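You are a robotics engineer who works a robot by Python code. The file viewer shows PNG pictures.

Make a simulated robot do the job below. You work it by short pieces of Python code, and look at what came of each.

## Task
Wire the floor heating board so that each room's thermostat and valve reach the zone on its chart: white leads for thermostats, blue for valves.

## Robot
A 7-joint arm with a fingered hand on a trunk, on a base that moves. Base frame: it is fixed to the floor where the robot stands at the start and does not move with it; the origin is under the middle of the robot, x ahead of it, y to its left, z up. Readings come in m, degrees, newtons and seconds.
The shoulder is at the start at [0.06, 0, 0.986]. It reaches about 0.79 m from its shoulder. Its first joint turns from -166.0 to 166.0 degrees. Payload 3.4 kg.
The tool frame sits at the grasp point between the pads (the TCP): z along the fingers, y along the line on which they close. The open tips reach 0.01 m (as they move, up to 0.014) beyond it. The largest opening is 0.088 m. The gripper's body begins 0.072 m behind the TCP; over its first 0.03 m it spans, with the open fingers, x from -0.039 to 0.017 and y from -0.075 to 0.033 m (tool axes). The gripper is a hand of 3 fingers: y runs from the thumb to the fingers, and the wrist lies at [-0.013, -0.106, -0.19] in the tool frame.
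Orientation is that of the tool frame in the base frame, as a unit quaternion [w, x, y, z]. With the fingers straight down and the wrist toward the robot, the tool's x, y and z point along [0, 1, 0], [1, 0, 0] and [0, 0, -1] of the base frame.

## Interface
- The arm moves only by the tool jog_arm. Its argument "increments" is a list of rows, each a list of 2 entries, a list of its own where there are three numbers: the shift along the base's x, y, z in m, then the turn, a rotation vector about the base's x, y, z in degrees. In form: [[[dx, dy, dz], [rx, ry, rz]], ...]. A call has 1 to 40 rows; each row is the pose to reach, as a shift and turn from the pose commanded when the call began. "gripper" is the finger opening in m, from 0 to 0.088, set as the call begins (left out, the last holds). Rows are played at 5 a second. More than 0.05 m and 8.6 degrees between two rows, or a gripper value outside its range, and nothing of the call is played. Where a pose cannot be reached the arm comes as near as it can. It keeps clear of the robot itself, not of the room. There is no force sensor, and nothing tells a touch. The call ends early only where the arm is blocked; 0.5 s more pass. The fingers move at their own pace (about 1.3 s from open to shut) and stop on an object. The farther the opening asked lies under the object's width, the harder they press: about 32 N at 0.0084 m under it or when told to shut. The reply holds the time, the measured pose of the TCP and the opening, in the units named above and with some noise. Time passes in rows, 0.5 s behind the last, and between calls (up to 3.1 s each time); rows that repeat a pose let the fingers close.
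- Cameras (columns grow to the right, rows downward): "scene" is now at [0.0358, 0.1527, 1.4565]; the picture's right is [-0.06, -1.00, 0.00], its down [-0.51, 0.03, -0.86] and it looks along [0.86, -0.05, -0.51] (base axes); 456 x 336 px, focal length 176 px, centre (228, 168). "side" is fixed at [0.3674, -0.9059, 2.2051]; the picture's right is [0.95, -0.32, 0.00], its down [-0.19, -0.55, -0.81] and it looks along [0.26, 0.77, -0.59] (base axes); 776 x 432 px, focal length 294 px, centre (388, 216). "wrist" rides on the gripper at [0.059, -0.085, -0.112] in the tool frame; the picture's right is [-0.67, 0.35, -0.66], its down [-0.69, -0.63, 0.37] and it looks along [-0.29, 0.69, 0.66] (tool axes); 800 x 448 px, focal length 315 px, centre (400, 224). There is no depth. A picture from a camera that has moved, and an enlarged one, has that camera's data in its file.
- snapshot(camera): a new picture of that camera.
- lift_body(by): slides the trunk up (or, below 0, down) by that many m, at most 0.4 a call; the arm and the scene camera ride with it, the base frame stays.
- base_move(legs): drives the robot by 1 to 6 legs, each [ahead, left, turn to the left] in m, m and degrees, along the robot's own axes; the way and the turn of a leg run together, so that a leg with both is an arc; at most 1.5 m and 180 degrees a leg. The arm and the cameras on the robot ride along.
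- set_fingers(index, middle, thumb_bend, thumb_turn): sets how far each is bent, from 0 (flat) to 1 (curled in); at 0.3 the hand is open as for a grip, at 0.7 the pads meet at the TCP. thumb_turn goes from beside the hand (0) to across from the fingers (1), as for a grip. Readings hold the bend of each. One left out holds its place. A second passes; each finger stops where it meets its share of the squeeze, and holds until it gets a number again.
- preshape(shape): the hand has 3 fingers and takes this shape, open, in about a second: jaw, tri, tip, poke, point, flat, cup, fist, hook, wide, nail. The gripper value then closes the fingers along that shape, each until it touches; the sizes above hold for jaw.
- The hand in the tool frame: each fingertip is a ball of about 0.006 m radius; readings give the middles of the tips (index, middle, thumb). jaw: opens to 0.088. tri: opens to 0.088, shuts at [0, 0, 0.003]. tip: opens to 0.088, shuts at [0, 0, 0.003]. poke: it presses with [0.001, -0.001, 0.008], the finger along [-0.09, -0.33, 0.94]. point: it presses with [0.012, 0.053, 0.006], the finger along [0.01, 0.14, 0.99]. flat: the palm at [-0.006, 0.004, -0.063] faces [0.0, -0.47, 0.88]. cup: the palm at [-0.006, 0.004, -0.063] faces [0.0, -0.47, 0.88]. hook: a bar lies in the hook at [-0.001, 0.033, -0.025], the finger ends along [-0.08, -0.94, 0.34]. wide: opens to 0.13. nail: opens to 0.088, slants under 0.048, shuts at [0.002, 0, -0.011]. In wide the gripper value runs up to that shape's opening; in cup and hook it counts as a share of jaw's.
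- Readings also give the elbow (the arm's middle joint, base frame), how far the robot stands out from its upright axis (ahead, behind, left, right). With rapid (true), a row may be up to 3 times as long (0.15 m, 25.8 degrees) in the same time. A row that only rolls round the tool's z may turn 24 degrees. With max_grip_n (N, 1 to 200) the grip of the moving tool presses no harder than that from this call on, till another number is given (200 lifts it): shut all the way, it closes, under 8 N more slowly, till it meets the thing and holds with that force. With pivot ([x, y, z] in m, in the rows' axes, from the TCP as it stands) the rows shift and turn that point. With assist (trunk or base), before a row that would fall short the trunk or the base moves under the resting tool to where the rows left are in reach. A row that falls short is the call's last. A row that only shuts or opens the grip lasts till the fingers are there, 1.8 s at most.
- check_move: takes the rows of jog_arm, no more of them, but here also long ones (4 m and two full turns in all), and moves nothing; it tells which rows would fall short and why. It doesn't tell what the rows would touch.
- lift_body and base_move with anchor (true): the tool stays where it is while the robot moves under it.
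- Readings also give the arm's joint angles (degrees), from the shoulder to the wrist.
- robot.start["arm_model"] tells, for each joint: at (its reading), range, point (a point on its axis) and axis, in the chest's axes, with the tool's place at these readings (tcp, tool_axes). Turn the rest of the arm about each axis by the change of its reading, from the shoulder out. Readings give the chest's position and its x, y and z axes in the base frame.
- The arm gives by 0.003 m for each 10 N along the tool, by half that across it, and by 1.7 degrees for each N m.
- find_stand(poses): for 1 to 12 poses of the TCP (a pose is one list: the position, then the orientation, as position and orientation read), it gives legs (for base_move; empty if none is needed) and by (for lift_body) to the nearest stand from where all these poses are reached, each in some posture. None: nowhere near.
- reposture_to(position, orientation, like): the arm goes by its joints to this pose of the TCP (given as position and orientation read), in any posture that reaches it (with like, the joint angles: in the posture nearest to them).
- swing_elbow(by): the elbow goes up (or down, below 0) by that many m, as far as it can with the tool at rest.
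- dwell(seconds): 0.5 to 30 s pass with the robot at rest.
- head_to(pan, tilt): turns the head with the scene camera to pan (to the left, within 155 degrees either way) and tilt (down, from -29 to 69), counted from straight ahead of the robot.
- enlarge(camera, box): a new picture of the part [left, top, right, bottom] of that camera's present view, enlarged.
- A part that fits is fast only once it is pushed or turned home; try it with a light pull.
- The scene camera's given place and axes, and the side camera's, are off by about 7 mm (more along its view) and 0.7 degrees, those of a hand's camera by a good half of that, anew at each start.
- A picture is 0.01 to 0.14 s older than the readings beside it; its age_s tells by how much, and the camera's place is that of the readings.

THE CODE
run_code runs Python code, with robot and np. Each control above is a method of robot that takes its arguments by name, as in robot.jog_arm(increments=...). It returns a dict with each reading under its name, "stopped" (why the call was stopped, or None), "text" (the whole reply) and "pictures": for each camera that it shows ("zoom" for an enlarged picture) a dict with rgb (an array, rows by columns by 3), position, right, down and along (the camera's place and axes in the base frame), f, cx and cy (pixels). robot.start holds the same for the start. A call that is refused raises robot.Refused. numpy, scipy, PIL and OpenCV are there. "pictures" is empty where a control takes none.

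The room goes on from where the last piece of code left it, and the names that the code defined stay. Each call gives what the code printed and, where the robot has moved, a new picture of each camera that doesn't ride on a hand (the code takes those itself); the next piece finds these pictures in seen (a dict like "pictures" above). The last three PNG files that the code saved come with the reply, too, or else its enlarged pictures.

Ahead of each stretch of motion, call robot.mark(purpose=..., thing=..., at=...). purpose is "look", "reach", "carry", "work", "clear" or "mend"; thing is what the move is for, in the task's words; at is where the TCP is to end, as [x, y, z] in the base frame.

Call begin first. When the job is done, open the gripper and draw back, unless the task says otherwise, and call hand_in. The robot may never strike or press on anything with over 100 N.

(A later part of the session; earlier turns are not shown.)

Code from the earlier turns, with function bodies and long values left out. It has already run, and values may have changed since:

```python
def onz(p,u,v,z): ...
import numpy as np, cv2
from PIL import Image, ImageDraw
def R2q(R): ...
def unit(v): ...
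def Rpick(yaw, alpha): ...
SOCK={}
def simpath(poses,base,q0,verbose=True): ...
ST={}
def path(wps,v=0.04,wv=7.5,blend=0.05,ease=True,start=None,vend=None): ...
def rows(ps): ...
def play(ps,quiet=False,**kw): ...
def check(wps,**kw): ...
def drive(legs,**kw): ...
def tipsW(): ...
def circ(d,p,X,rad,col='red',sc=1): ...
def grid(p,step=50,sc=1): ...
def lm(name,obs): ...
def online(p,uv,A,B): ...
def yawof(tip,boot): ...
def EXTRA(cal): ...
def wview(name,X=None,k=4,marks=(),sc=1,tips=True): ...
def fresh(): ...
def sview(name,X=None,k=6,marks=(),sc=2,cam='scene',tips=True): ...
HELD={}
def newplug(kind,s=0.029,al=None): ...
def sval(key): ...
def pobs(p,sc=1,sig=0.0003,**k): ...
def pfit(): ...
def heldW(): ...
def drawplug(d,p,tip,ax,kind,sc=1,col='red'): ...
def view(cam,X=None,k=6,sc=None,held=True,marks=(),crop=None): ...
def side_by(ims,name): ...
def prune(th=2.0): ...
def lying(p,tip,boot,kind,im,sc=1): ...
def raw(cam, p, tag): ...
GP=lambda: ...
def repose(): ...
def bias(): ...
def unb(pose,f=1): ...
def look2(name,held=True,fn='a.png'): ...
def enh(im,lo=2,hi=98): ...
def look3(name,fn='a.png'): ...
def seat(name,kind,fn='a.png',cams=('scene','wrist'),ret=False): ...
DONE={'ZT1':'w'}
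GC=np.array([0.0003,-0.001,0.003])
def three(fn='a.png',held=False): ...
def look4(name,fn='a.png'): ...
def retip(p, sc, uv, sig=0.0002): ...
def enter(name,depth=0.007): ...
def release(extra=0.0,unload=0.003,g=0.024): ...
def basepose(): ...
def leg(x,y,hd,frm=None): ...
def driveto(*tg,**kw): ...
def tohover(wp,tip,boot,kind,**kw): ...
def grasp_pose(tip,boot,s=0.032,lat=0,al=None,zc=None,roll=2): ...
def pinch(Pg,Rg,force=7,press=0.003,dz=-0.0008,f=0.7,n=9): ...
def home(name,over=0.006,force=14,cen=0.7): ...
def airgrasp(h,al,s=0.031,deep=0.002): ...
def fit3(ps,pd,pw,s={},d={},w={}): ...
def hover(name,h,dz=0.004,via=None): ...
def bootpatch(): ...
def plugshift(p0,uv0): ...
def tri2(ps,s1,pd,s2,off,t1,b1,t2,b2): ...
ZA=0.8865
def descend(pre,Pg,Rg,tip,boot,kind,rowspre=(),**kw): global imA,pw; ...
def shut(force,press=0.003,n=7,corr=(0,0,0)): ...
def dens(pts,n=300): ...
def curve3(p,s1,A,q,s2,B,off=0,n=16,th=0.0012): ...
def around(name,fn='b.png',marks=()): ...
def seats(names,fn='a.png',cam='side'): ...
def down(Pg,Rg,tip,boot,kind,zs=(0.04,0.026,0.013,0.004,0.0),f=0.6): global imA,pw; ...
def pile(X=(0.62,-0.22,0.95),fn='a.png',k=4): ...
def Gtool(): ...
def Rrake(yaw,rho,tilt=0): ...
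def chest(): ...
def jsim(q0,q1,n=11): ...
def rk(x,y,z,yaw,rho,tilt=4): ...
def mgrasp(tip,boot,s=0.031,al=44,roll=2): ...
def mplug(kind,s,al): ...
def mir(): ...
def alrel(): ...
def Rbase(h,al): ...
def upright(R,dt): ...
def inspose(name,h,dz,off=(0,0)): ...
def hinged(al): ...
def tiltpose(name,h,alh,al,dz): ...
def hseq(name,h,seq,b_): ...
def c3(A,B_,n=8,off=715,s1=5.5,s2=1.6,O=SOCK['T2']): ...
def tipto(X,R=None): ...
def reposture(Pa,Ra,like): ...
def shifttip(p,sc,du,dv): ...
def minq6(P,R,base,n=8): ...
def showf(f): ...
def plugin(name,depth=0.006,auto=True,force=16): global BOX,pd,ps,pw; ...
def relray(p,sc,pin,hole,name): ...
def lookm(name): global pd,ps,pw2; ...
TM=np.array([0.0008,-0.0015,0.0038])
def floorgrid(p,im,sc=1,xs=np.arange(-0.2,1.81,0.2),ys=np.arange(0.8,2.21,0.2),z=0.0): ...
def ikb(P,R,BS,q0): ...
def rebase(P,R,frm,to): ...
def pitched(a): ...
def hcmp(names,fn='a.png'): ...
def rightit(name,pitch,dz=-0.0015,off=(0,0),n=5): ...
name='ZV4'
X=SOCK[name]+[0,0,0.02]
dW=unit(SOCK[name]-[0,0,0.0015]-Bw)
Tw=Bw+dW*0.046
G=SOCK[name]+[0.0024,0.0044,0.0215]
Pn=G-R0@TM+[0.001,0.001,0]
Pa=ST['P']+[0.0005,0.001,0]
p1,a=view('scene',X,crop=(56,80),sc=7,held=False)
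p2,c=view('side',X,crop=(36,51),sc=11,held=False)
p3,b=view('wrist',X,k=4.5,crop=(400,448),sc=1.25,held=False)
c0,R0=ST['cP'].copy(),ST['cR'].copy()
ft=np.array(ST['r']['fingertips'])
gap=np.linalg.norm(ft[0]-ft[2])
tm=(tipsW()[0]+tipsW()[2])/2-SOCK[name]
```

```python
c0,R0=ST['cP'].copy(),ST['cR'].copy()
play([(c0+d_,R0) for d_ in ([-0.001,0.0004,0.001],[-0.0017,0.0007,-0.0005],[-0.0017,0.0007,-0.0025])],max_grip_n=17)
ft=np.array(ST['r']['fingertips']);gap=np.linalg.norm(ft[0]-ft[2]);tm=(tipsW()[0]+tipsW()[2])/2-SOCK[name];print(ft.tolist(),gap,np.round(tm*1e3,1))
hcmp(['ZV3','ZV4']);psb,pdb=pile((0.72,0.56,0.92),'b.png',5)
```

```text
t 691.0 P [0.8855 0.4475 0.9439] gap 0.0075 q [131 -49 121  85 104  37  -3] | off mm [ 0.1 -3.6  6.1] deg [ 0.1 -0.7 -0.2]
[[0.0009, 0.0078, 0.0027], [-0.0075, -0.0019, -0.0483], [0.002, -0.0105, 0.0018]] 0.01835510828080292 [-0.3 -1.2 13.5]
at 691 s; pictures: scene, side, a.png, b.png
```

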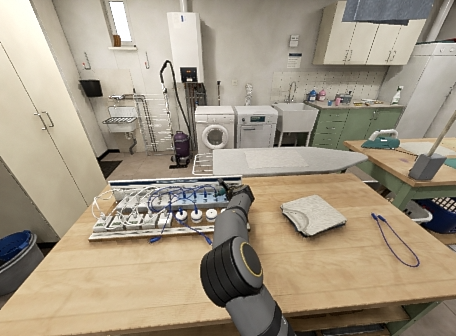

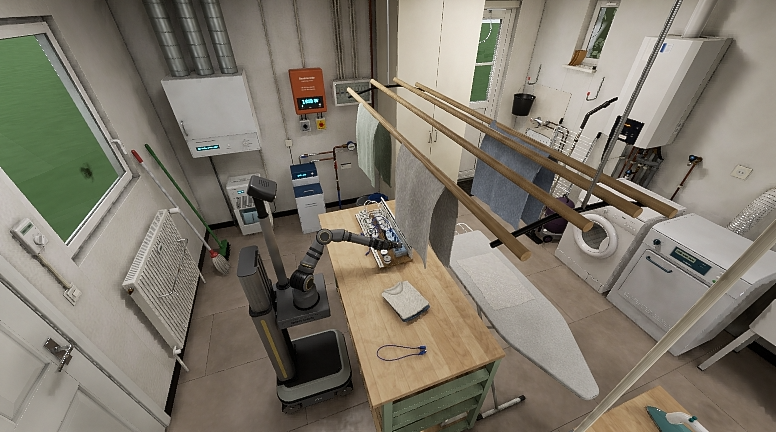

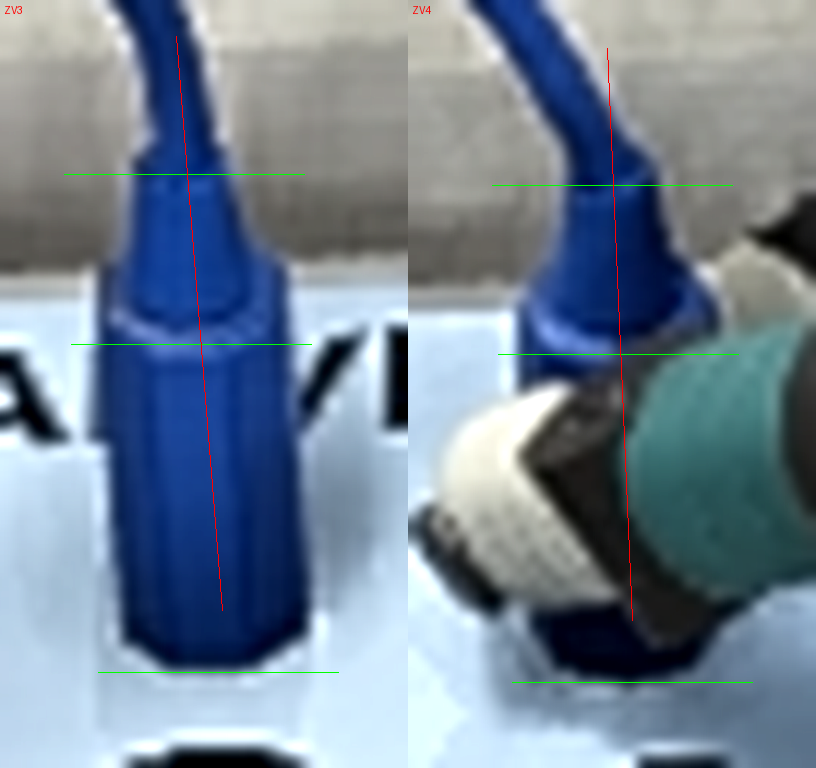

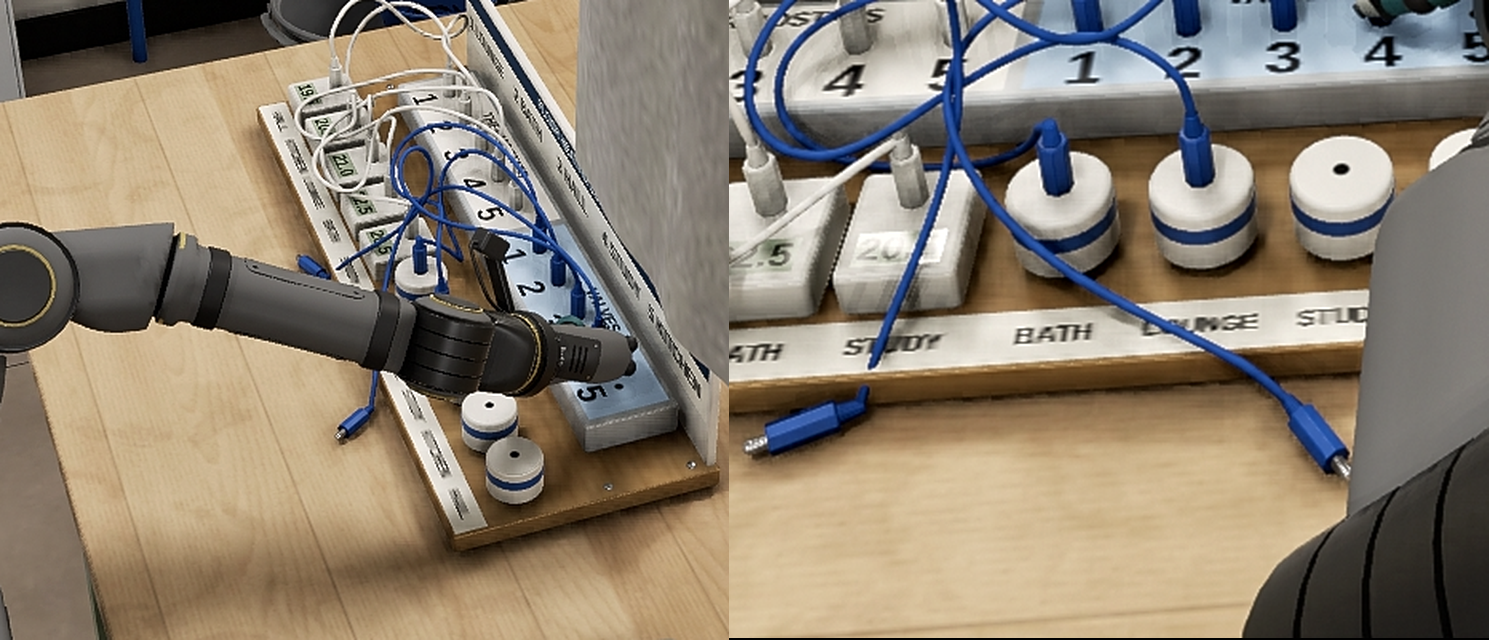

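```python
DONE['ZV4']='b'
X=np.array([0.675,0.48,ZA])
ps,a=view('scene',X,crop=(120,120),sc=5,held=False);pd,c=view('side',X,crop=(75,75),sc=8,held=False)
tip=onz(pdb,337/1.6,437/1.6,ZA);boot=onz(pdb,372/1.6,408/1.6,ZA);print(tip,boot,yawof(tip,boot),np.linalg.norm(tip-boot))
a=enh(a,1,99.5);c=enh(c,1,99.5);lying(ps,tip,boot,'b',a,5);lying(pd,tip,boot,'b',c,8);side_by([a,c],'a.png')
Pg,Rg=grasp_pose(tip,boot,s=0.028,al=40,roll=1)
HELD.clear();pre,back=release(unload=0.006);up=(back[0]+[-0.04,-0.02,0.06],back[1])
ch=np.array(ST['r']['chest position']);b0=basepose();B=(ch[0],ch[1],ch[2],b0[2])
q1,_=simpath([('back',*back),('up',*up)],B,ST['r']['joint angles'])
STAND=(0.213,0.42,-1.0);B2=(0.213,0.42,0.985,-1.0)
up2=rebase(*up,b0,STAND);print(up2[0])
newplug('b',0.028,38);HELD['tip']=GC+HELD['d']*0.028;P1,R1=inspose('V3',55,0.028);HELD.clear()
seq=[('m',np.array([0.71,0.48,1.03]),Rpick(-138,15)),('h',Pg+[0,0,0.055],Rg),('g',Pg,Rg),('l',Pg+[0,0,0.045],Rg),('m2',np.array([0.72,0.47,1.02]),Rpick(-135,0)),('o',P1+[-0.012,-0.008,0.035],R1),('p',P1,R1),('in',P1-[0,0,0.04],R1)]
print('mirrored');simpath(seq,B2,q1)
qn,e=ikb(Pg+[0,0,0.13],Rpick(-140,25),B2,[-20,30,10,65,-45,100,70]);print(np.round(qn),e)
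print('normal');simpath(seq[1:],B2,qn)
jsim(q1,qn,11)
```

```text
[0.6685 0.4672 0.8865] [0.7045 0.4911 0.8865] -146.33882893766383 0.043138083400914386
  back       [128 -47 112  88 101  44   0] err 0.000 elbow [0.42 0.42 1.15]
  up         [118 -39 100  95  91  48   4] err 0.000 elbow [0.38 0.41 1.18]
[0.8324 0.5367 1.0389]
mirrored
  m          [106 -59  80  79  29  80  29] err 0.000 elbow [0.37 0.62 1.12]
  h          [116 -69  97  67  15  93  37] err 0.000 elbow [0.42 0.62 1.07]
  g          [116 -71 105  71  14  88  43] err 0.000 elbow [0.42 0.63 1.06]
  l          [117 -65 104  68   9  92  41] err 0.000 elbow [0.42 0.62 1.09]
  m2         [ 96 -38  88  94  15  59  41] err 0.000 elbow [0.33 0.57 1.19]
  o          [ 49  -3  44 119  79  17 -20] err 0.000 elbow [0.3  0.43 1.25]
  p          [ 47   4  45 120 102  11 -47] err 0.000 elbow [0.32 0.4  1.24]
  in         [ 37   9  36 123 136  13 -83] err 0.000 elbow [0.34 0.39 1.24]
[-19.  24.  10.  76. -46.  95.  71.] 3.0014399903461447e-08
normal
  h          [-24  41   5  67 -47 104  72] err 0.000 elbow [0.45 0.5  1.16]
  g          [-25  45   2  71 -44  97  77] err 0.000 elbow [0.46 0.51 1.15]
  l          [-27  41  -1  68 -43 101  72] err 0.000 elbow [0.45 0.51 1.16]
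  m2         [-20   8  -2  94 -36  65  75] err 0.000 elbow [0.34 0.44 1.24]
  o          [-27  -3 -31 119  73  14 -17] err 0.000 elbow [0.3  0.41 1.25]
  p          [-28   4 -32 120 101  15 -43] err 0.000 elbow [0.32 0.42 1.24]
  in         [-29   9 -33 123 123  20 -64] err 0.000 elbow [0.34 0.43 1.24]
0.0 [0.83 0.4  1.04] cam [0.75 0.39 1.17] wrist [0.68 0.31 1.16]
0.1 [0.79 0.45 1.09] cam [0.71 0.43 1.22] wrist [0.65 0.34 1.22]
0.2 [0.74 0.48 1.13] cam [0.67 0.45 1.26] wrist [0.62 0.36 1.27]
0.3 [0.7  0.48 1.15] cam [0.64 0.46 1.29] wrist [0.59 0.36 1.3 ]
0.4 [0.67 0.46 1.16] cam [0.62 0.45 1.3 ] wrist [0.58 0.35 1.32]
0.5 [0.66 0.44 1.15] cam [0.62 0.44 1.3 ] wrist [0.58 0.34 1.33]
0.6 [0.66 0.41 1.12] cam [0.64 0.43 1.27] wrist [0.6  0.34 1.32]
0.7 [0.66 0.39 1.09] cam [0.66 0.43 1.24] wrist [0.62 0.35 1.3 ]
0.8 [0.67 0.37 1.06] cam [0.68 0.44 1.19] wrist [0.65 0.38 1.27]
0.9 [0.68 0.35 1.03] cam [0.7  0.46 1.14] wrist [0.67 0.42 1.24]
1.0 [0.69 0.35 1.02] cam [0.71 0.48 1.1 ] wrist [0.68 0.47 1.2 ]
at 691 s; pictures: a.png
```

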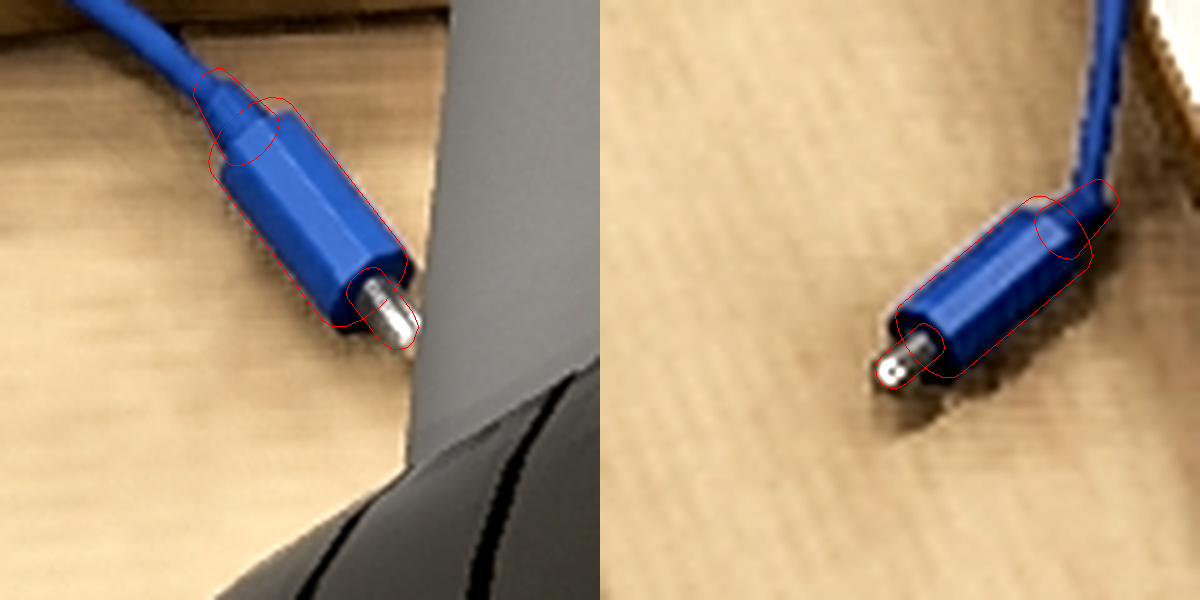

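```python
d_=unit(tip-boot);tip=tip+d_*0.0008;boot=tip-d_*0.046
print('board face',onz(ps,250/5,28/5,0.881),onz(ps,440/5,12/5,0.881))
Pg,Rg=grasp_pose(tip,boot,s=0.020,al=40,roll=0)
STAND=(0.213,0.40,-1.0)
up=(np.array([0.76,0.385,1.06]),Rpick(-126,-25))
ps_=pre+path([back,(back[0]+[-0.02,-0.012,0.04],back[1]),up],start=pre[-1],blend=0.02)
r=robot.check_move(increments=rows(ps_[:40]));print(len(ps_),r['text'][:100])
if 'every row' in r['text']:
    robot.mark(purpose='clear',thing='blue lead',at=up[0].tolist())
    play(ps_,gripper=0.021,max_grip_n=9)
    robot.mark(purpose='reach',thing='blue lead',at=Pg.tolist())
    driveto(STAND)
    hcmp(['ZV3','ZV4'],'c.png')
    wp=[(np.array([0.70,0.48,1.02]),Rpick(-140,15)),(Pg+[0,0,0.055],Rg)]
    r=robot.check_move(increments=rows(path(wp+[(Pg,Rg)])));print(r['text'][:100])
    if 'every row' in r['text']: pw=tohover(wp,tip,boot,'b',blend=0.03)
```

```text
board face [0.7197 0.4885 0.881 ] [0.7206 0.4642 0.881 ]
10 every row is in reach
fingertips at the last pose, as now bent (base frame): [[0.767, 0.381, 1.058],
t 693.9 P [0.7585 0.3834 1.0579] gap 0.0233 q [ 94 -42  78  97  51  50  22] | off mm [-1.5 -1.6 -2.1] deg [ 0.   0.2 -0.1]
t 695.4 P [0.7594 0.4999 1.0591] gap 0.0233 q [ 94 -42  78  97  51  50  23]
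base [ 0.2126  0.4016 -1.0742]
every row is in reach
fingertips at the last pose, as now bent (base frame): [[0.692, 0.461, 0.885],
t 698.6 P [0.686  0.4769 0.9418] gap 0.0233 q [114 -71  95  68  18  95  36] | off mm [-0.5 -1.1 -2.2] deg [-0.1 -0.1  0.2]
[[0.0011, 0.0169, 0.0033], [-0.007, -0.0027, -0.0401], [0.0004, -0.0174, 0.0019]]
at 699 s; pictures: scene, side, c.png, a.png
```

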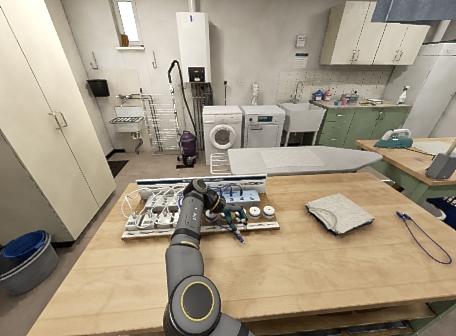

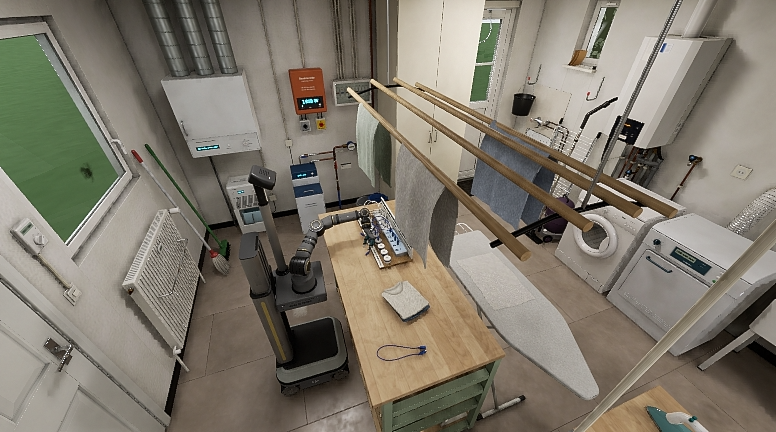

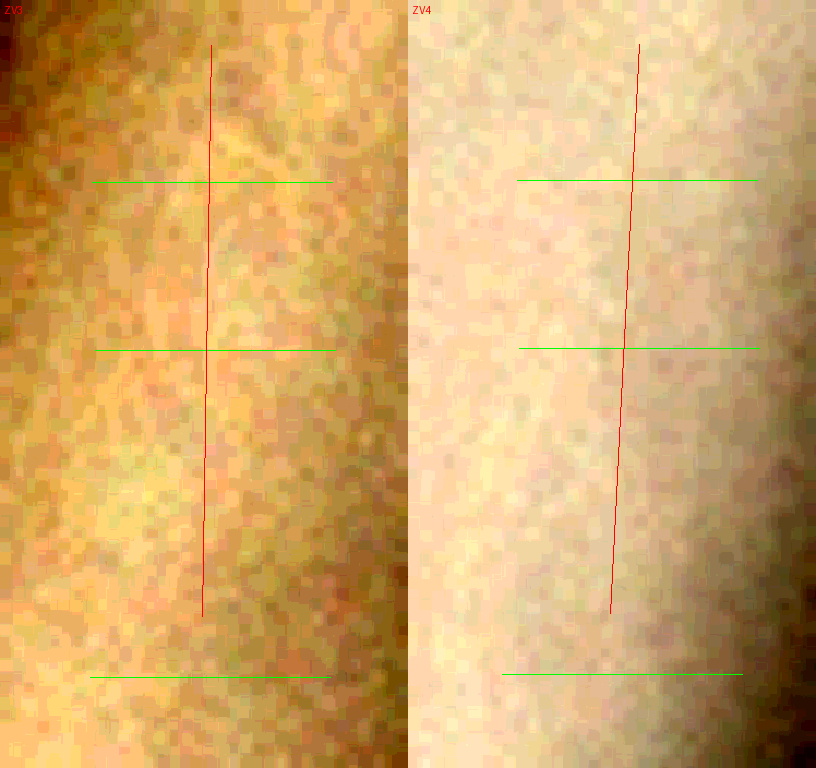

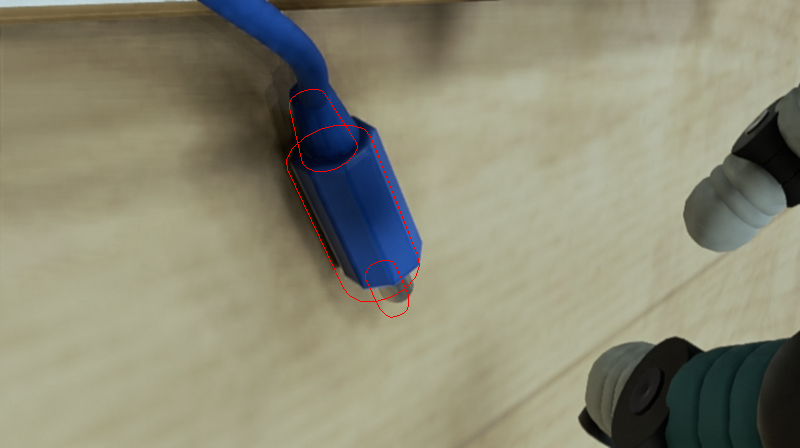

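```python
X=(tip+boot)/2
ps,a=view('scene',X,crop=(120,120),sc=5,held=False);pd,c=view('side',X,crop=(75,75),sc=8,held=False)
a=enh(a,1,99.5);c=enh(c,1,99.5);lying(ps,tip,boot,'b',a,5);lying(pd,tip,boot,'b',c,8);side_by([a,c],'a.png')
print(tip,boot);print(onz(pw,402,294,ZA),onz(pw,312,90,ZA))
```

```text
[0.6679 0.4668 0.8865] [0.7062 0.4923 0.8865]
[0.6708 0.466  0.8865] [0.7075 0.4914 0.8865]
at 699 s; pictures: a.png
```

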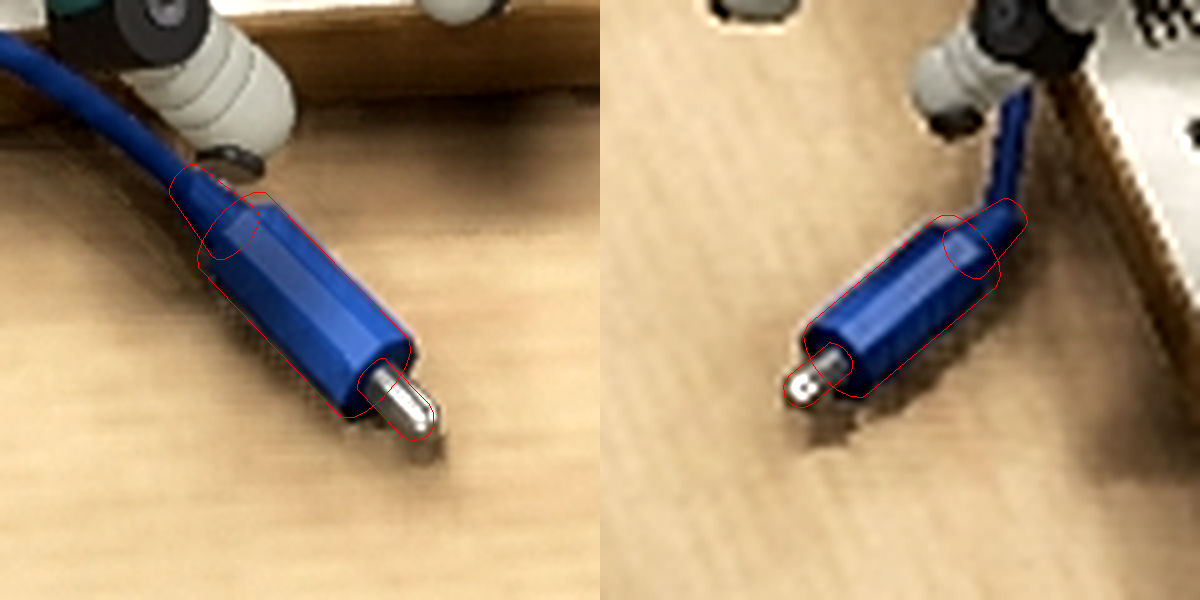

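```python
Pg,Rg=grasp_pose(tip+[0.0006,-0.0004,0],boot+[0.0006,-0.0004,0],s=0.0245,al=40,roll=0)
e=down(Pg,Rg,tip,boot,'b')
X=Pg+[0.005,0,0.005]
ps,a=view('scene',X,crop=(120,120),sc=5,held=False);pd,c=view('side',X,crop=(75,75),sc=8,held=False);side_by([enh(a,1,99.5),enh(c,1,99.5)],'b.png')
```

```text
t 700.2 P [0.689  0.4801 0.8897] gap 0.0223 q [116 -70 106  69  14  90  44] | off mm [-2.2 -0.6  1.9] deg [-0.2 -0.3  0.1]
[0.6973 0.4653 0.8865] [0.6781 0.4932 0.8888] err [-1.9  0.   0.7]
at 700 s; pictures: scene, side, a.png, b.png
```

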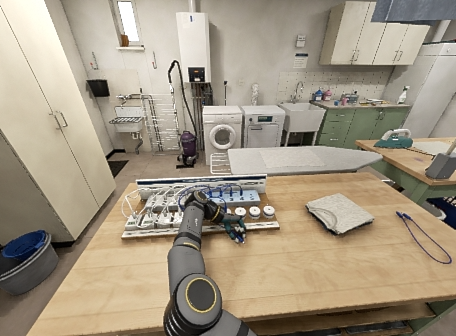

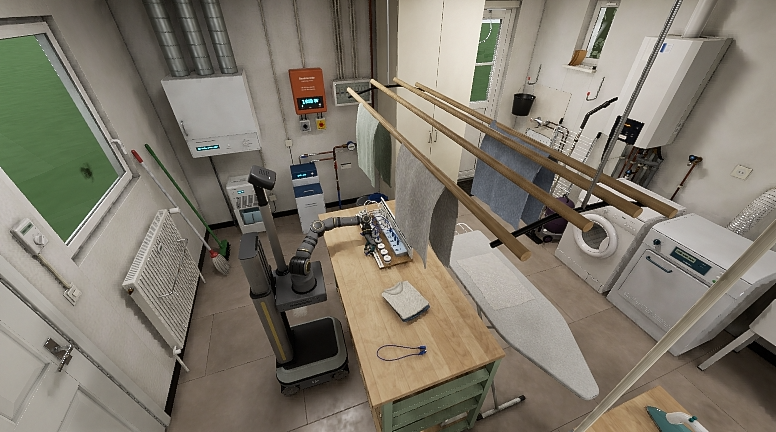

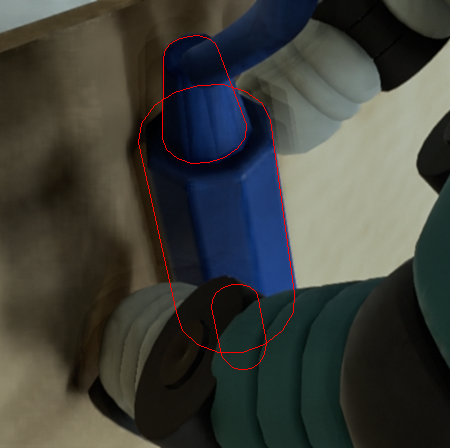

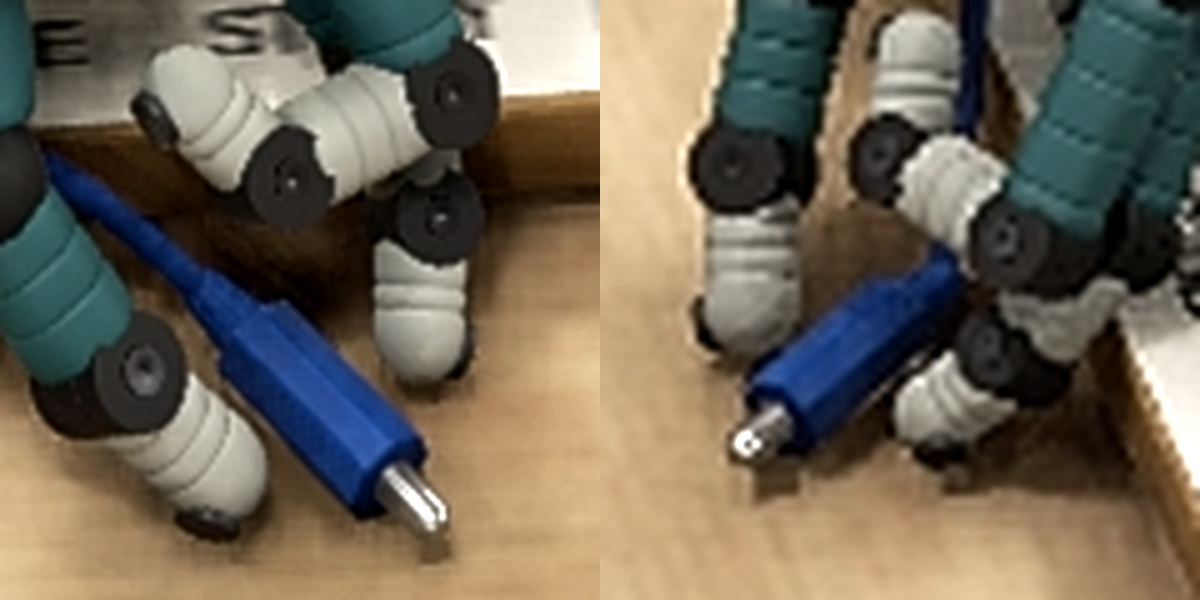

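```python
ok=shut(9,corr=(0.0012,0.0055,0))
if ok:
    newplug('b',0.027,40)
    P1,R1=inspose('V3',55,0.02)
    c0,R0=ST['cP'].copy(),ST['cR'].copy()
    wp=[(c0+[-0.004,0,0.05],R0),(np.array([0.725,0.46,1.02]),Rpick(-135,0)),(P1+[0.002,-0.004,0.04],R1),(P1,R1)]
    ps_=path(wp,v=0.03,wv=6.5,blend=0.03);r=robot.check_move(increments=rows(ps_[:40]));print(len(ps_),r['text'][:200])
    if 'every row' in r['text']:
        robot.mark(purpose='carry',thing='blue lead',at=P1.tolist());play(ps_)
        ft=np.array(ST['r']['fingertips']);print('gap',np.linalg.norm(ft[0]-ft[2]))
        pile((0.78,0.52,0.95),'b.png',4.5);ps,pd,pw=three('c.png',held=True)
```

```text
t 701.8 P [0.6906 0.4841 0.8883] gap 0.0029 q [116 -71 106  67  14  91  45] | off mm [-1.8 -2.1  3.5] deg [-0.6 -0.4  0.1]
[[-0.0005, 0.0111, 0.0048], [-0.007, -0.0033, -0.045], [0.0, -0.0087, 0.0024]] [0.6939 0.4729 0.8851] [0.6845 0.4904 0.8863] gap 0.0200
18 every row is in reach
fingertips at the last pose, as now bent (base frame): [[0.785, 0.463, 0.983], [0.749, 0.436, 1.01], [0.768, 0.472, 0.985]]
t 705.9 P [0.774  0.4644 0.9866] gap 0.0036 q [ 71  13  77 120  34  -3  15] | off mm [-2.1 -2.9 -1.4] deg [ 0.1 -0.2 -0.1]
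gap 0.020636133358747224
at 706 s; pictures: scene, side, a.png, b.png, c.png
```

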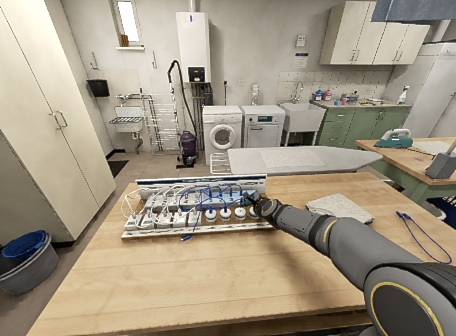

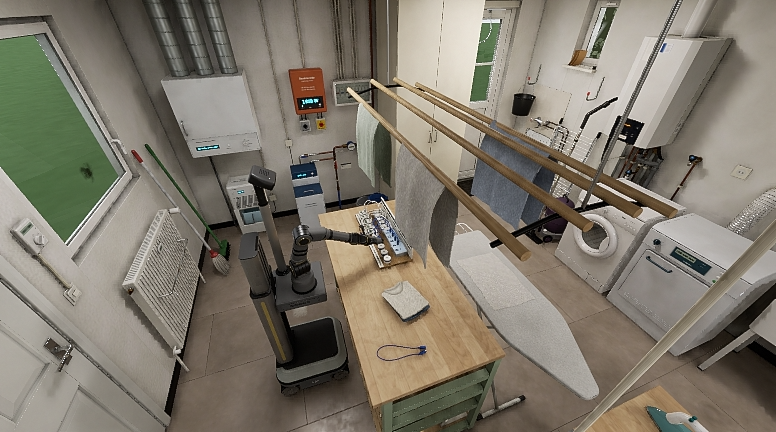

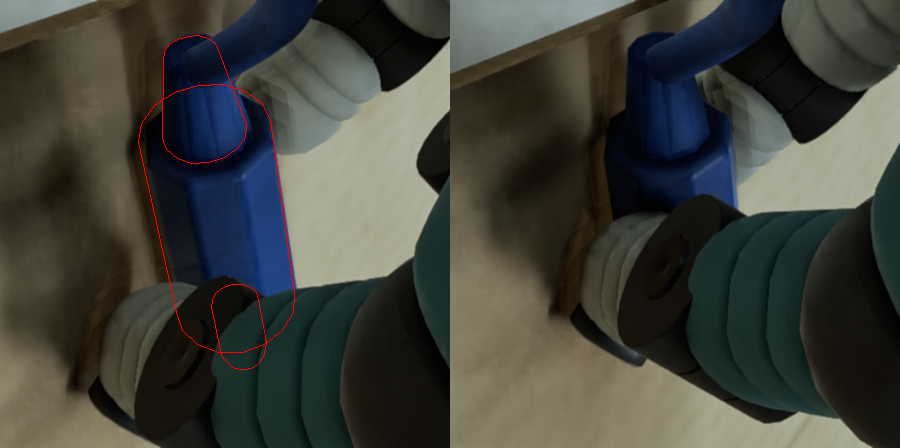

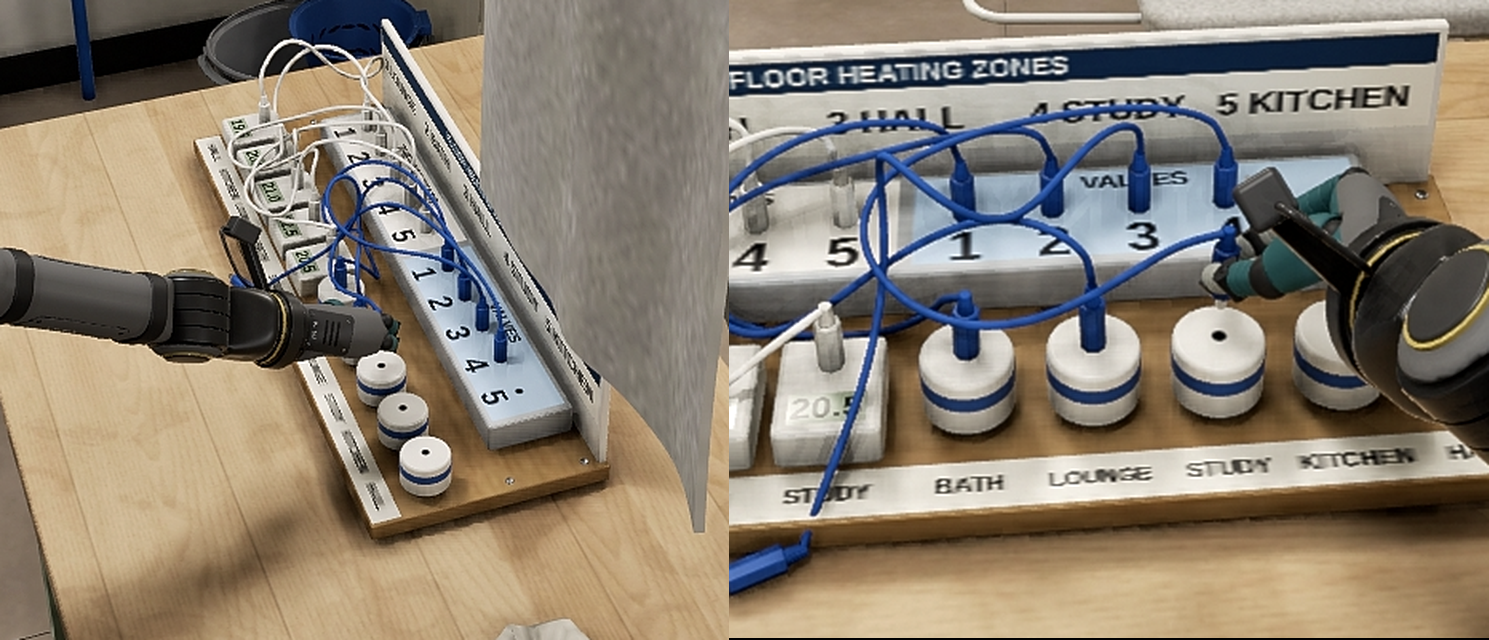

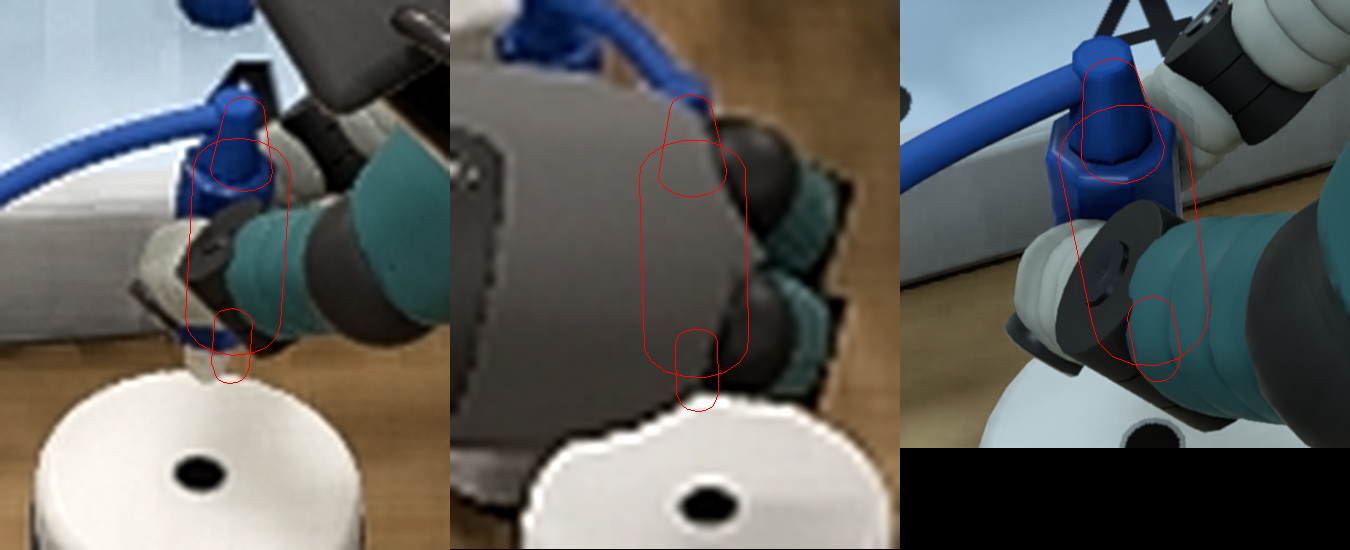

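```python
ps,pd,pw=three('c.png')
fit3(ps,pd,pw,dict(tip=(204,376),boot=(231,101)),dict(boot=(236,88)),dict(boot=(202,58),rear=(213,143)))
print(alrel())
P1,R1=inspose('V3',55,0.004);check([(P1,R1),(P1-[0,0,0.022],R1)])
hover('V3',55,dz=0.005)
ps,pd,pw=three('c.png',held=True);ps,pd,pw=look4('V3')
```

```text
tip(tool) mm [-18.1  -1.8  21.5] sd [0.3 0.5 0.5] side -2.9 pitch -1.3 deg s 25.7 res [ 0.4 -0.2  1.8 -0.7  0.5  0.5 -1.4  1.6 -1.9  0.4 -0.9 -0.5 -0.4 -0.6 -0.1]
(array([0.7754, 0.4695, 0.959 ]), array([-0.0241,  0.0498, -0.9985]))
41.34515241348552
every row is in reach
fingertips at the last pose, as now bent (base frame): [[0.784, 0.46, 0.945], [0.749, 0.433, 0.972], [0.768, 0.472, 0.945]]
t 706.9 P [0.776  0.4658 0.9689] gap 0.0036 q [ 65  16  72 122  33  -8  13] | off mm [-2.1 -1.6 -1.4] deg [-0.1 -0.  -0.1]
[[0.0, 0.0105, 0.0042], [-0.0073, -0.0024, -0.0471], [0.001, -0.0101, 0.0035]]
tip-hole mm [-0.4  0.7  2.6] axis [ 0.0008 -0.0013 -1.    ]
at 707 s; pictures: scene, side, c.png, a.png
```

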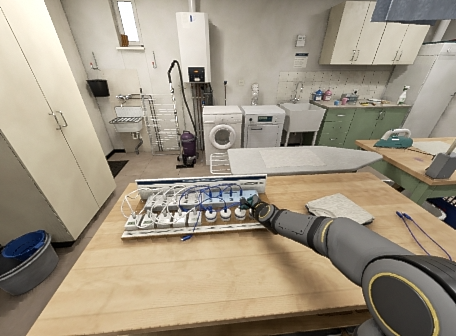

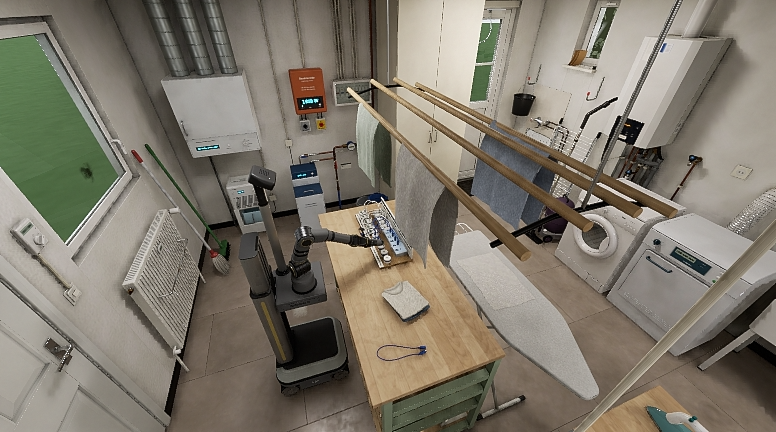

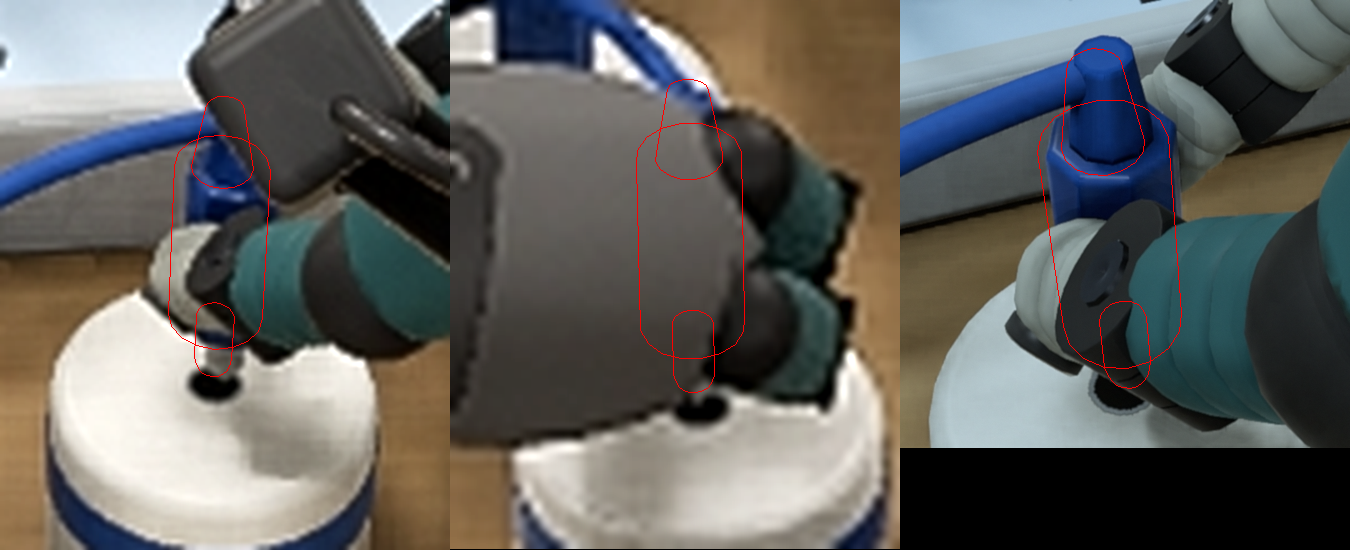

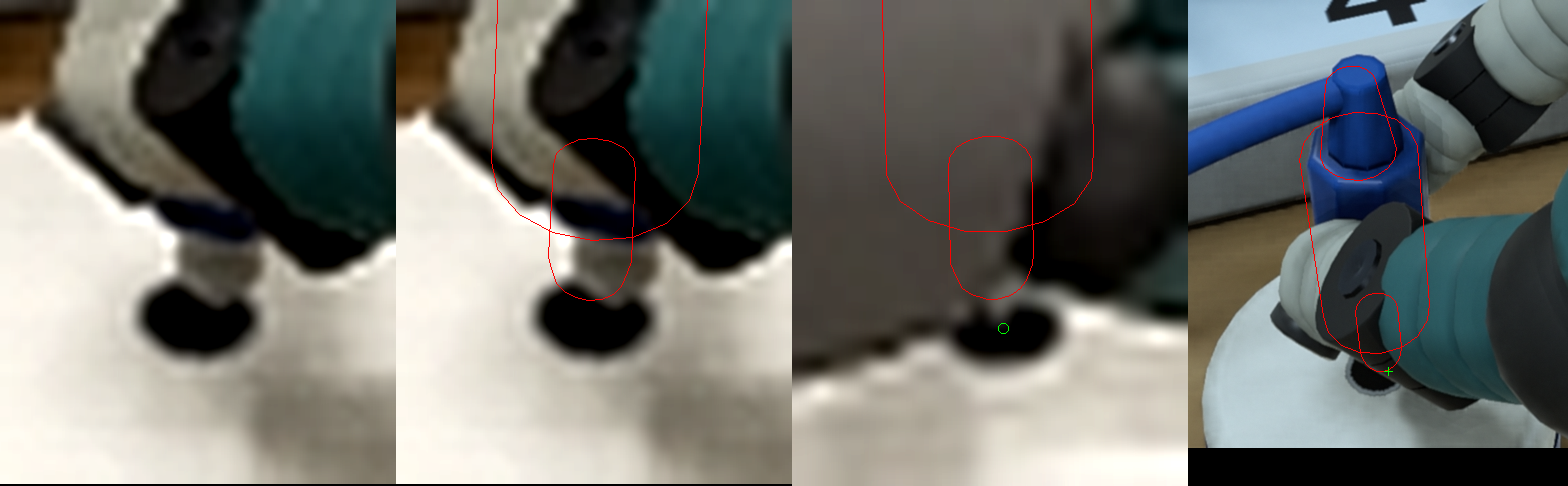

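```python
shifttip(ps,11,24,3)
ok=plugin('V3',depth=0.005,force=15)
if ok: hcmp(['V2','V3'],'c.png')
```

```text
retip [-0.3 -1.4 -0.1]
shift [ 0.7  0.8 -2.5]
t 708.7 P [0.7772 0.4664 0.9611] gap 0.0034 q [ 63  17  70 122  32 -10  12] | off mm [-1.6 -1.8 -0.7] deg [-0.2 -0.1 -0.1]
[[0.0009, 0.0103, 0.0054], [-0.0072, -0.0025, -0.0485], [0.0014, -0.0092, 0.0022]] [ 0.5 -0.3 -5.3]
plug shift mm [-0.2 -0.7] score 0.91 depth -5.3
t 710.3 P [0.7759 0.4649 0.9537] gap 0.0031 q [ 62  19  70 123  31 -13  12] | off mm [-2.5 -3.5  2.6] deg [-0.1 -0.4 -0.2]
[[0.0009, 0.0103, 0.0054], [-0.0072, -0.0025, -0.0485], [0.0012, -0.0088, 0.002]] [ -0.6  -1.7 -12.7]
shift after (array([-0.2775, -2.1277]), 0.8397365808486938)
at 710 s; pictures: scene, side, a.png, c.png
```

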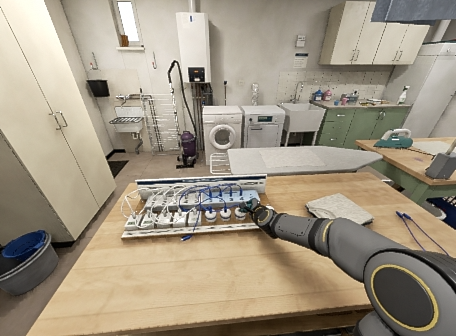

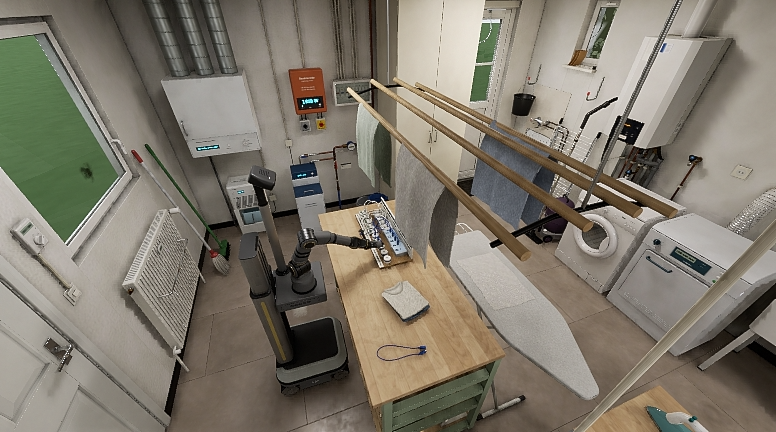

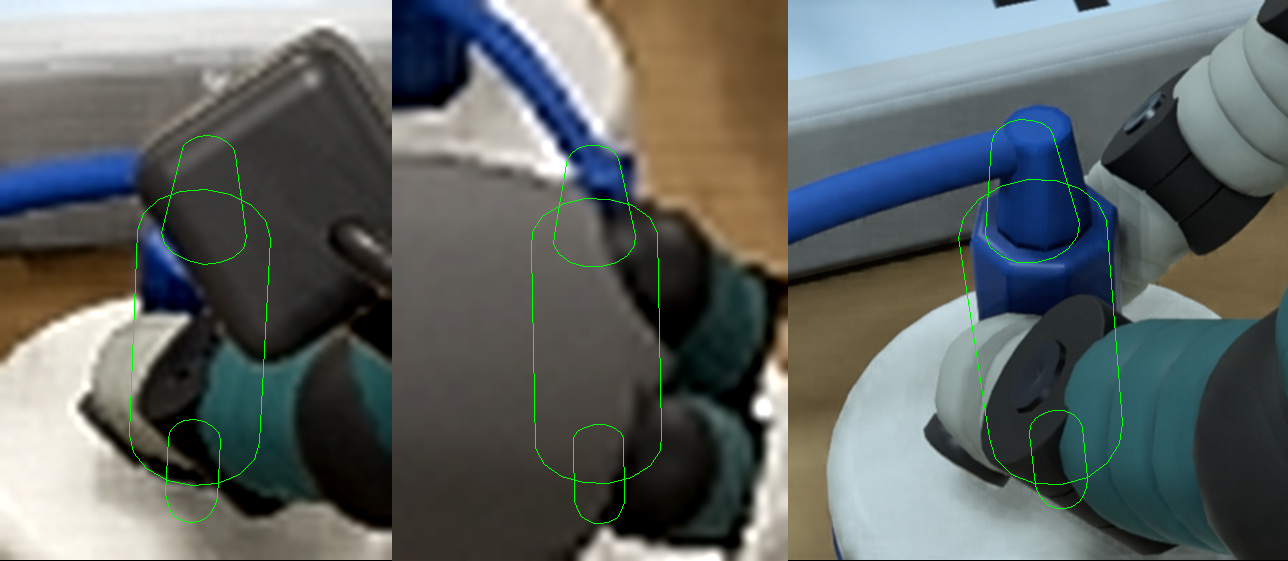

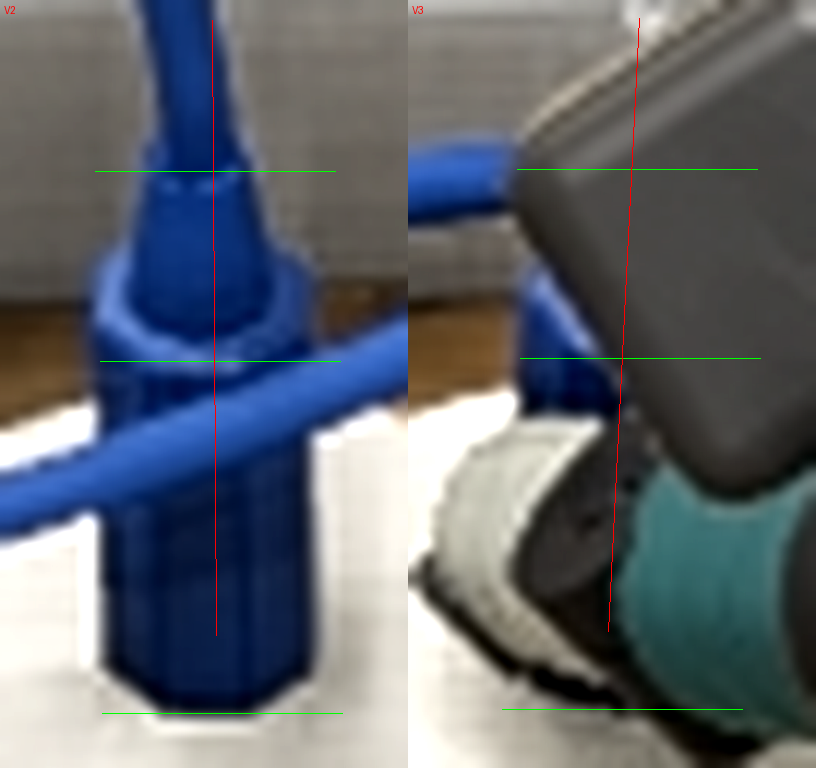

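```python
c0,R0=ST['cP'].copy(),ST['cR'].copy()
play([(c0+d_,R0) for d_ in ([0.0,0.0006,-0.001],[0.0,0.001,-0.0022])],max_grip_n=17)
seat('V3','b','c.png',cams=('scene','side','wrist'))
X=np.array([0.775,-0.225,ZA])
ps,a=view('scene',X,crop=(100,100),sc=6,held=False);pd,c=view('side',X,crop=(100,100),sc=6,held=False);side_by([enh(a,1,99.5),enh(c,1,99.5)],'a.png')
```

```text
t 711.0 P [0.7771 0.4662 0.9519] gap 0.0034 q [ 61  19  68 123  29 -13  14] | off mm [-1.4 -3.2  3. ] deg [-0.1 -0.6 -0.2]
at 711 s; pictures: scene, side, c.png, a.png
```

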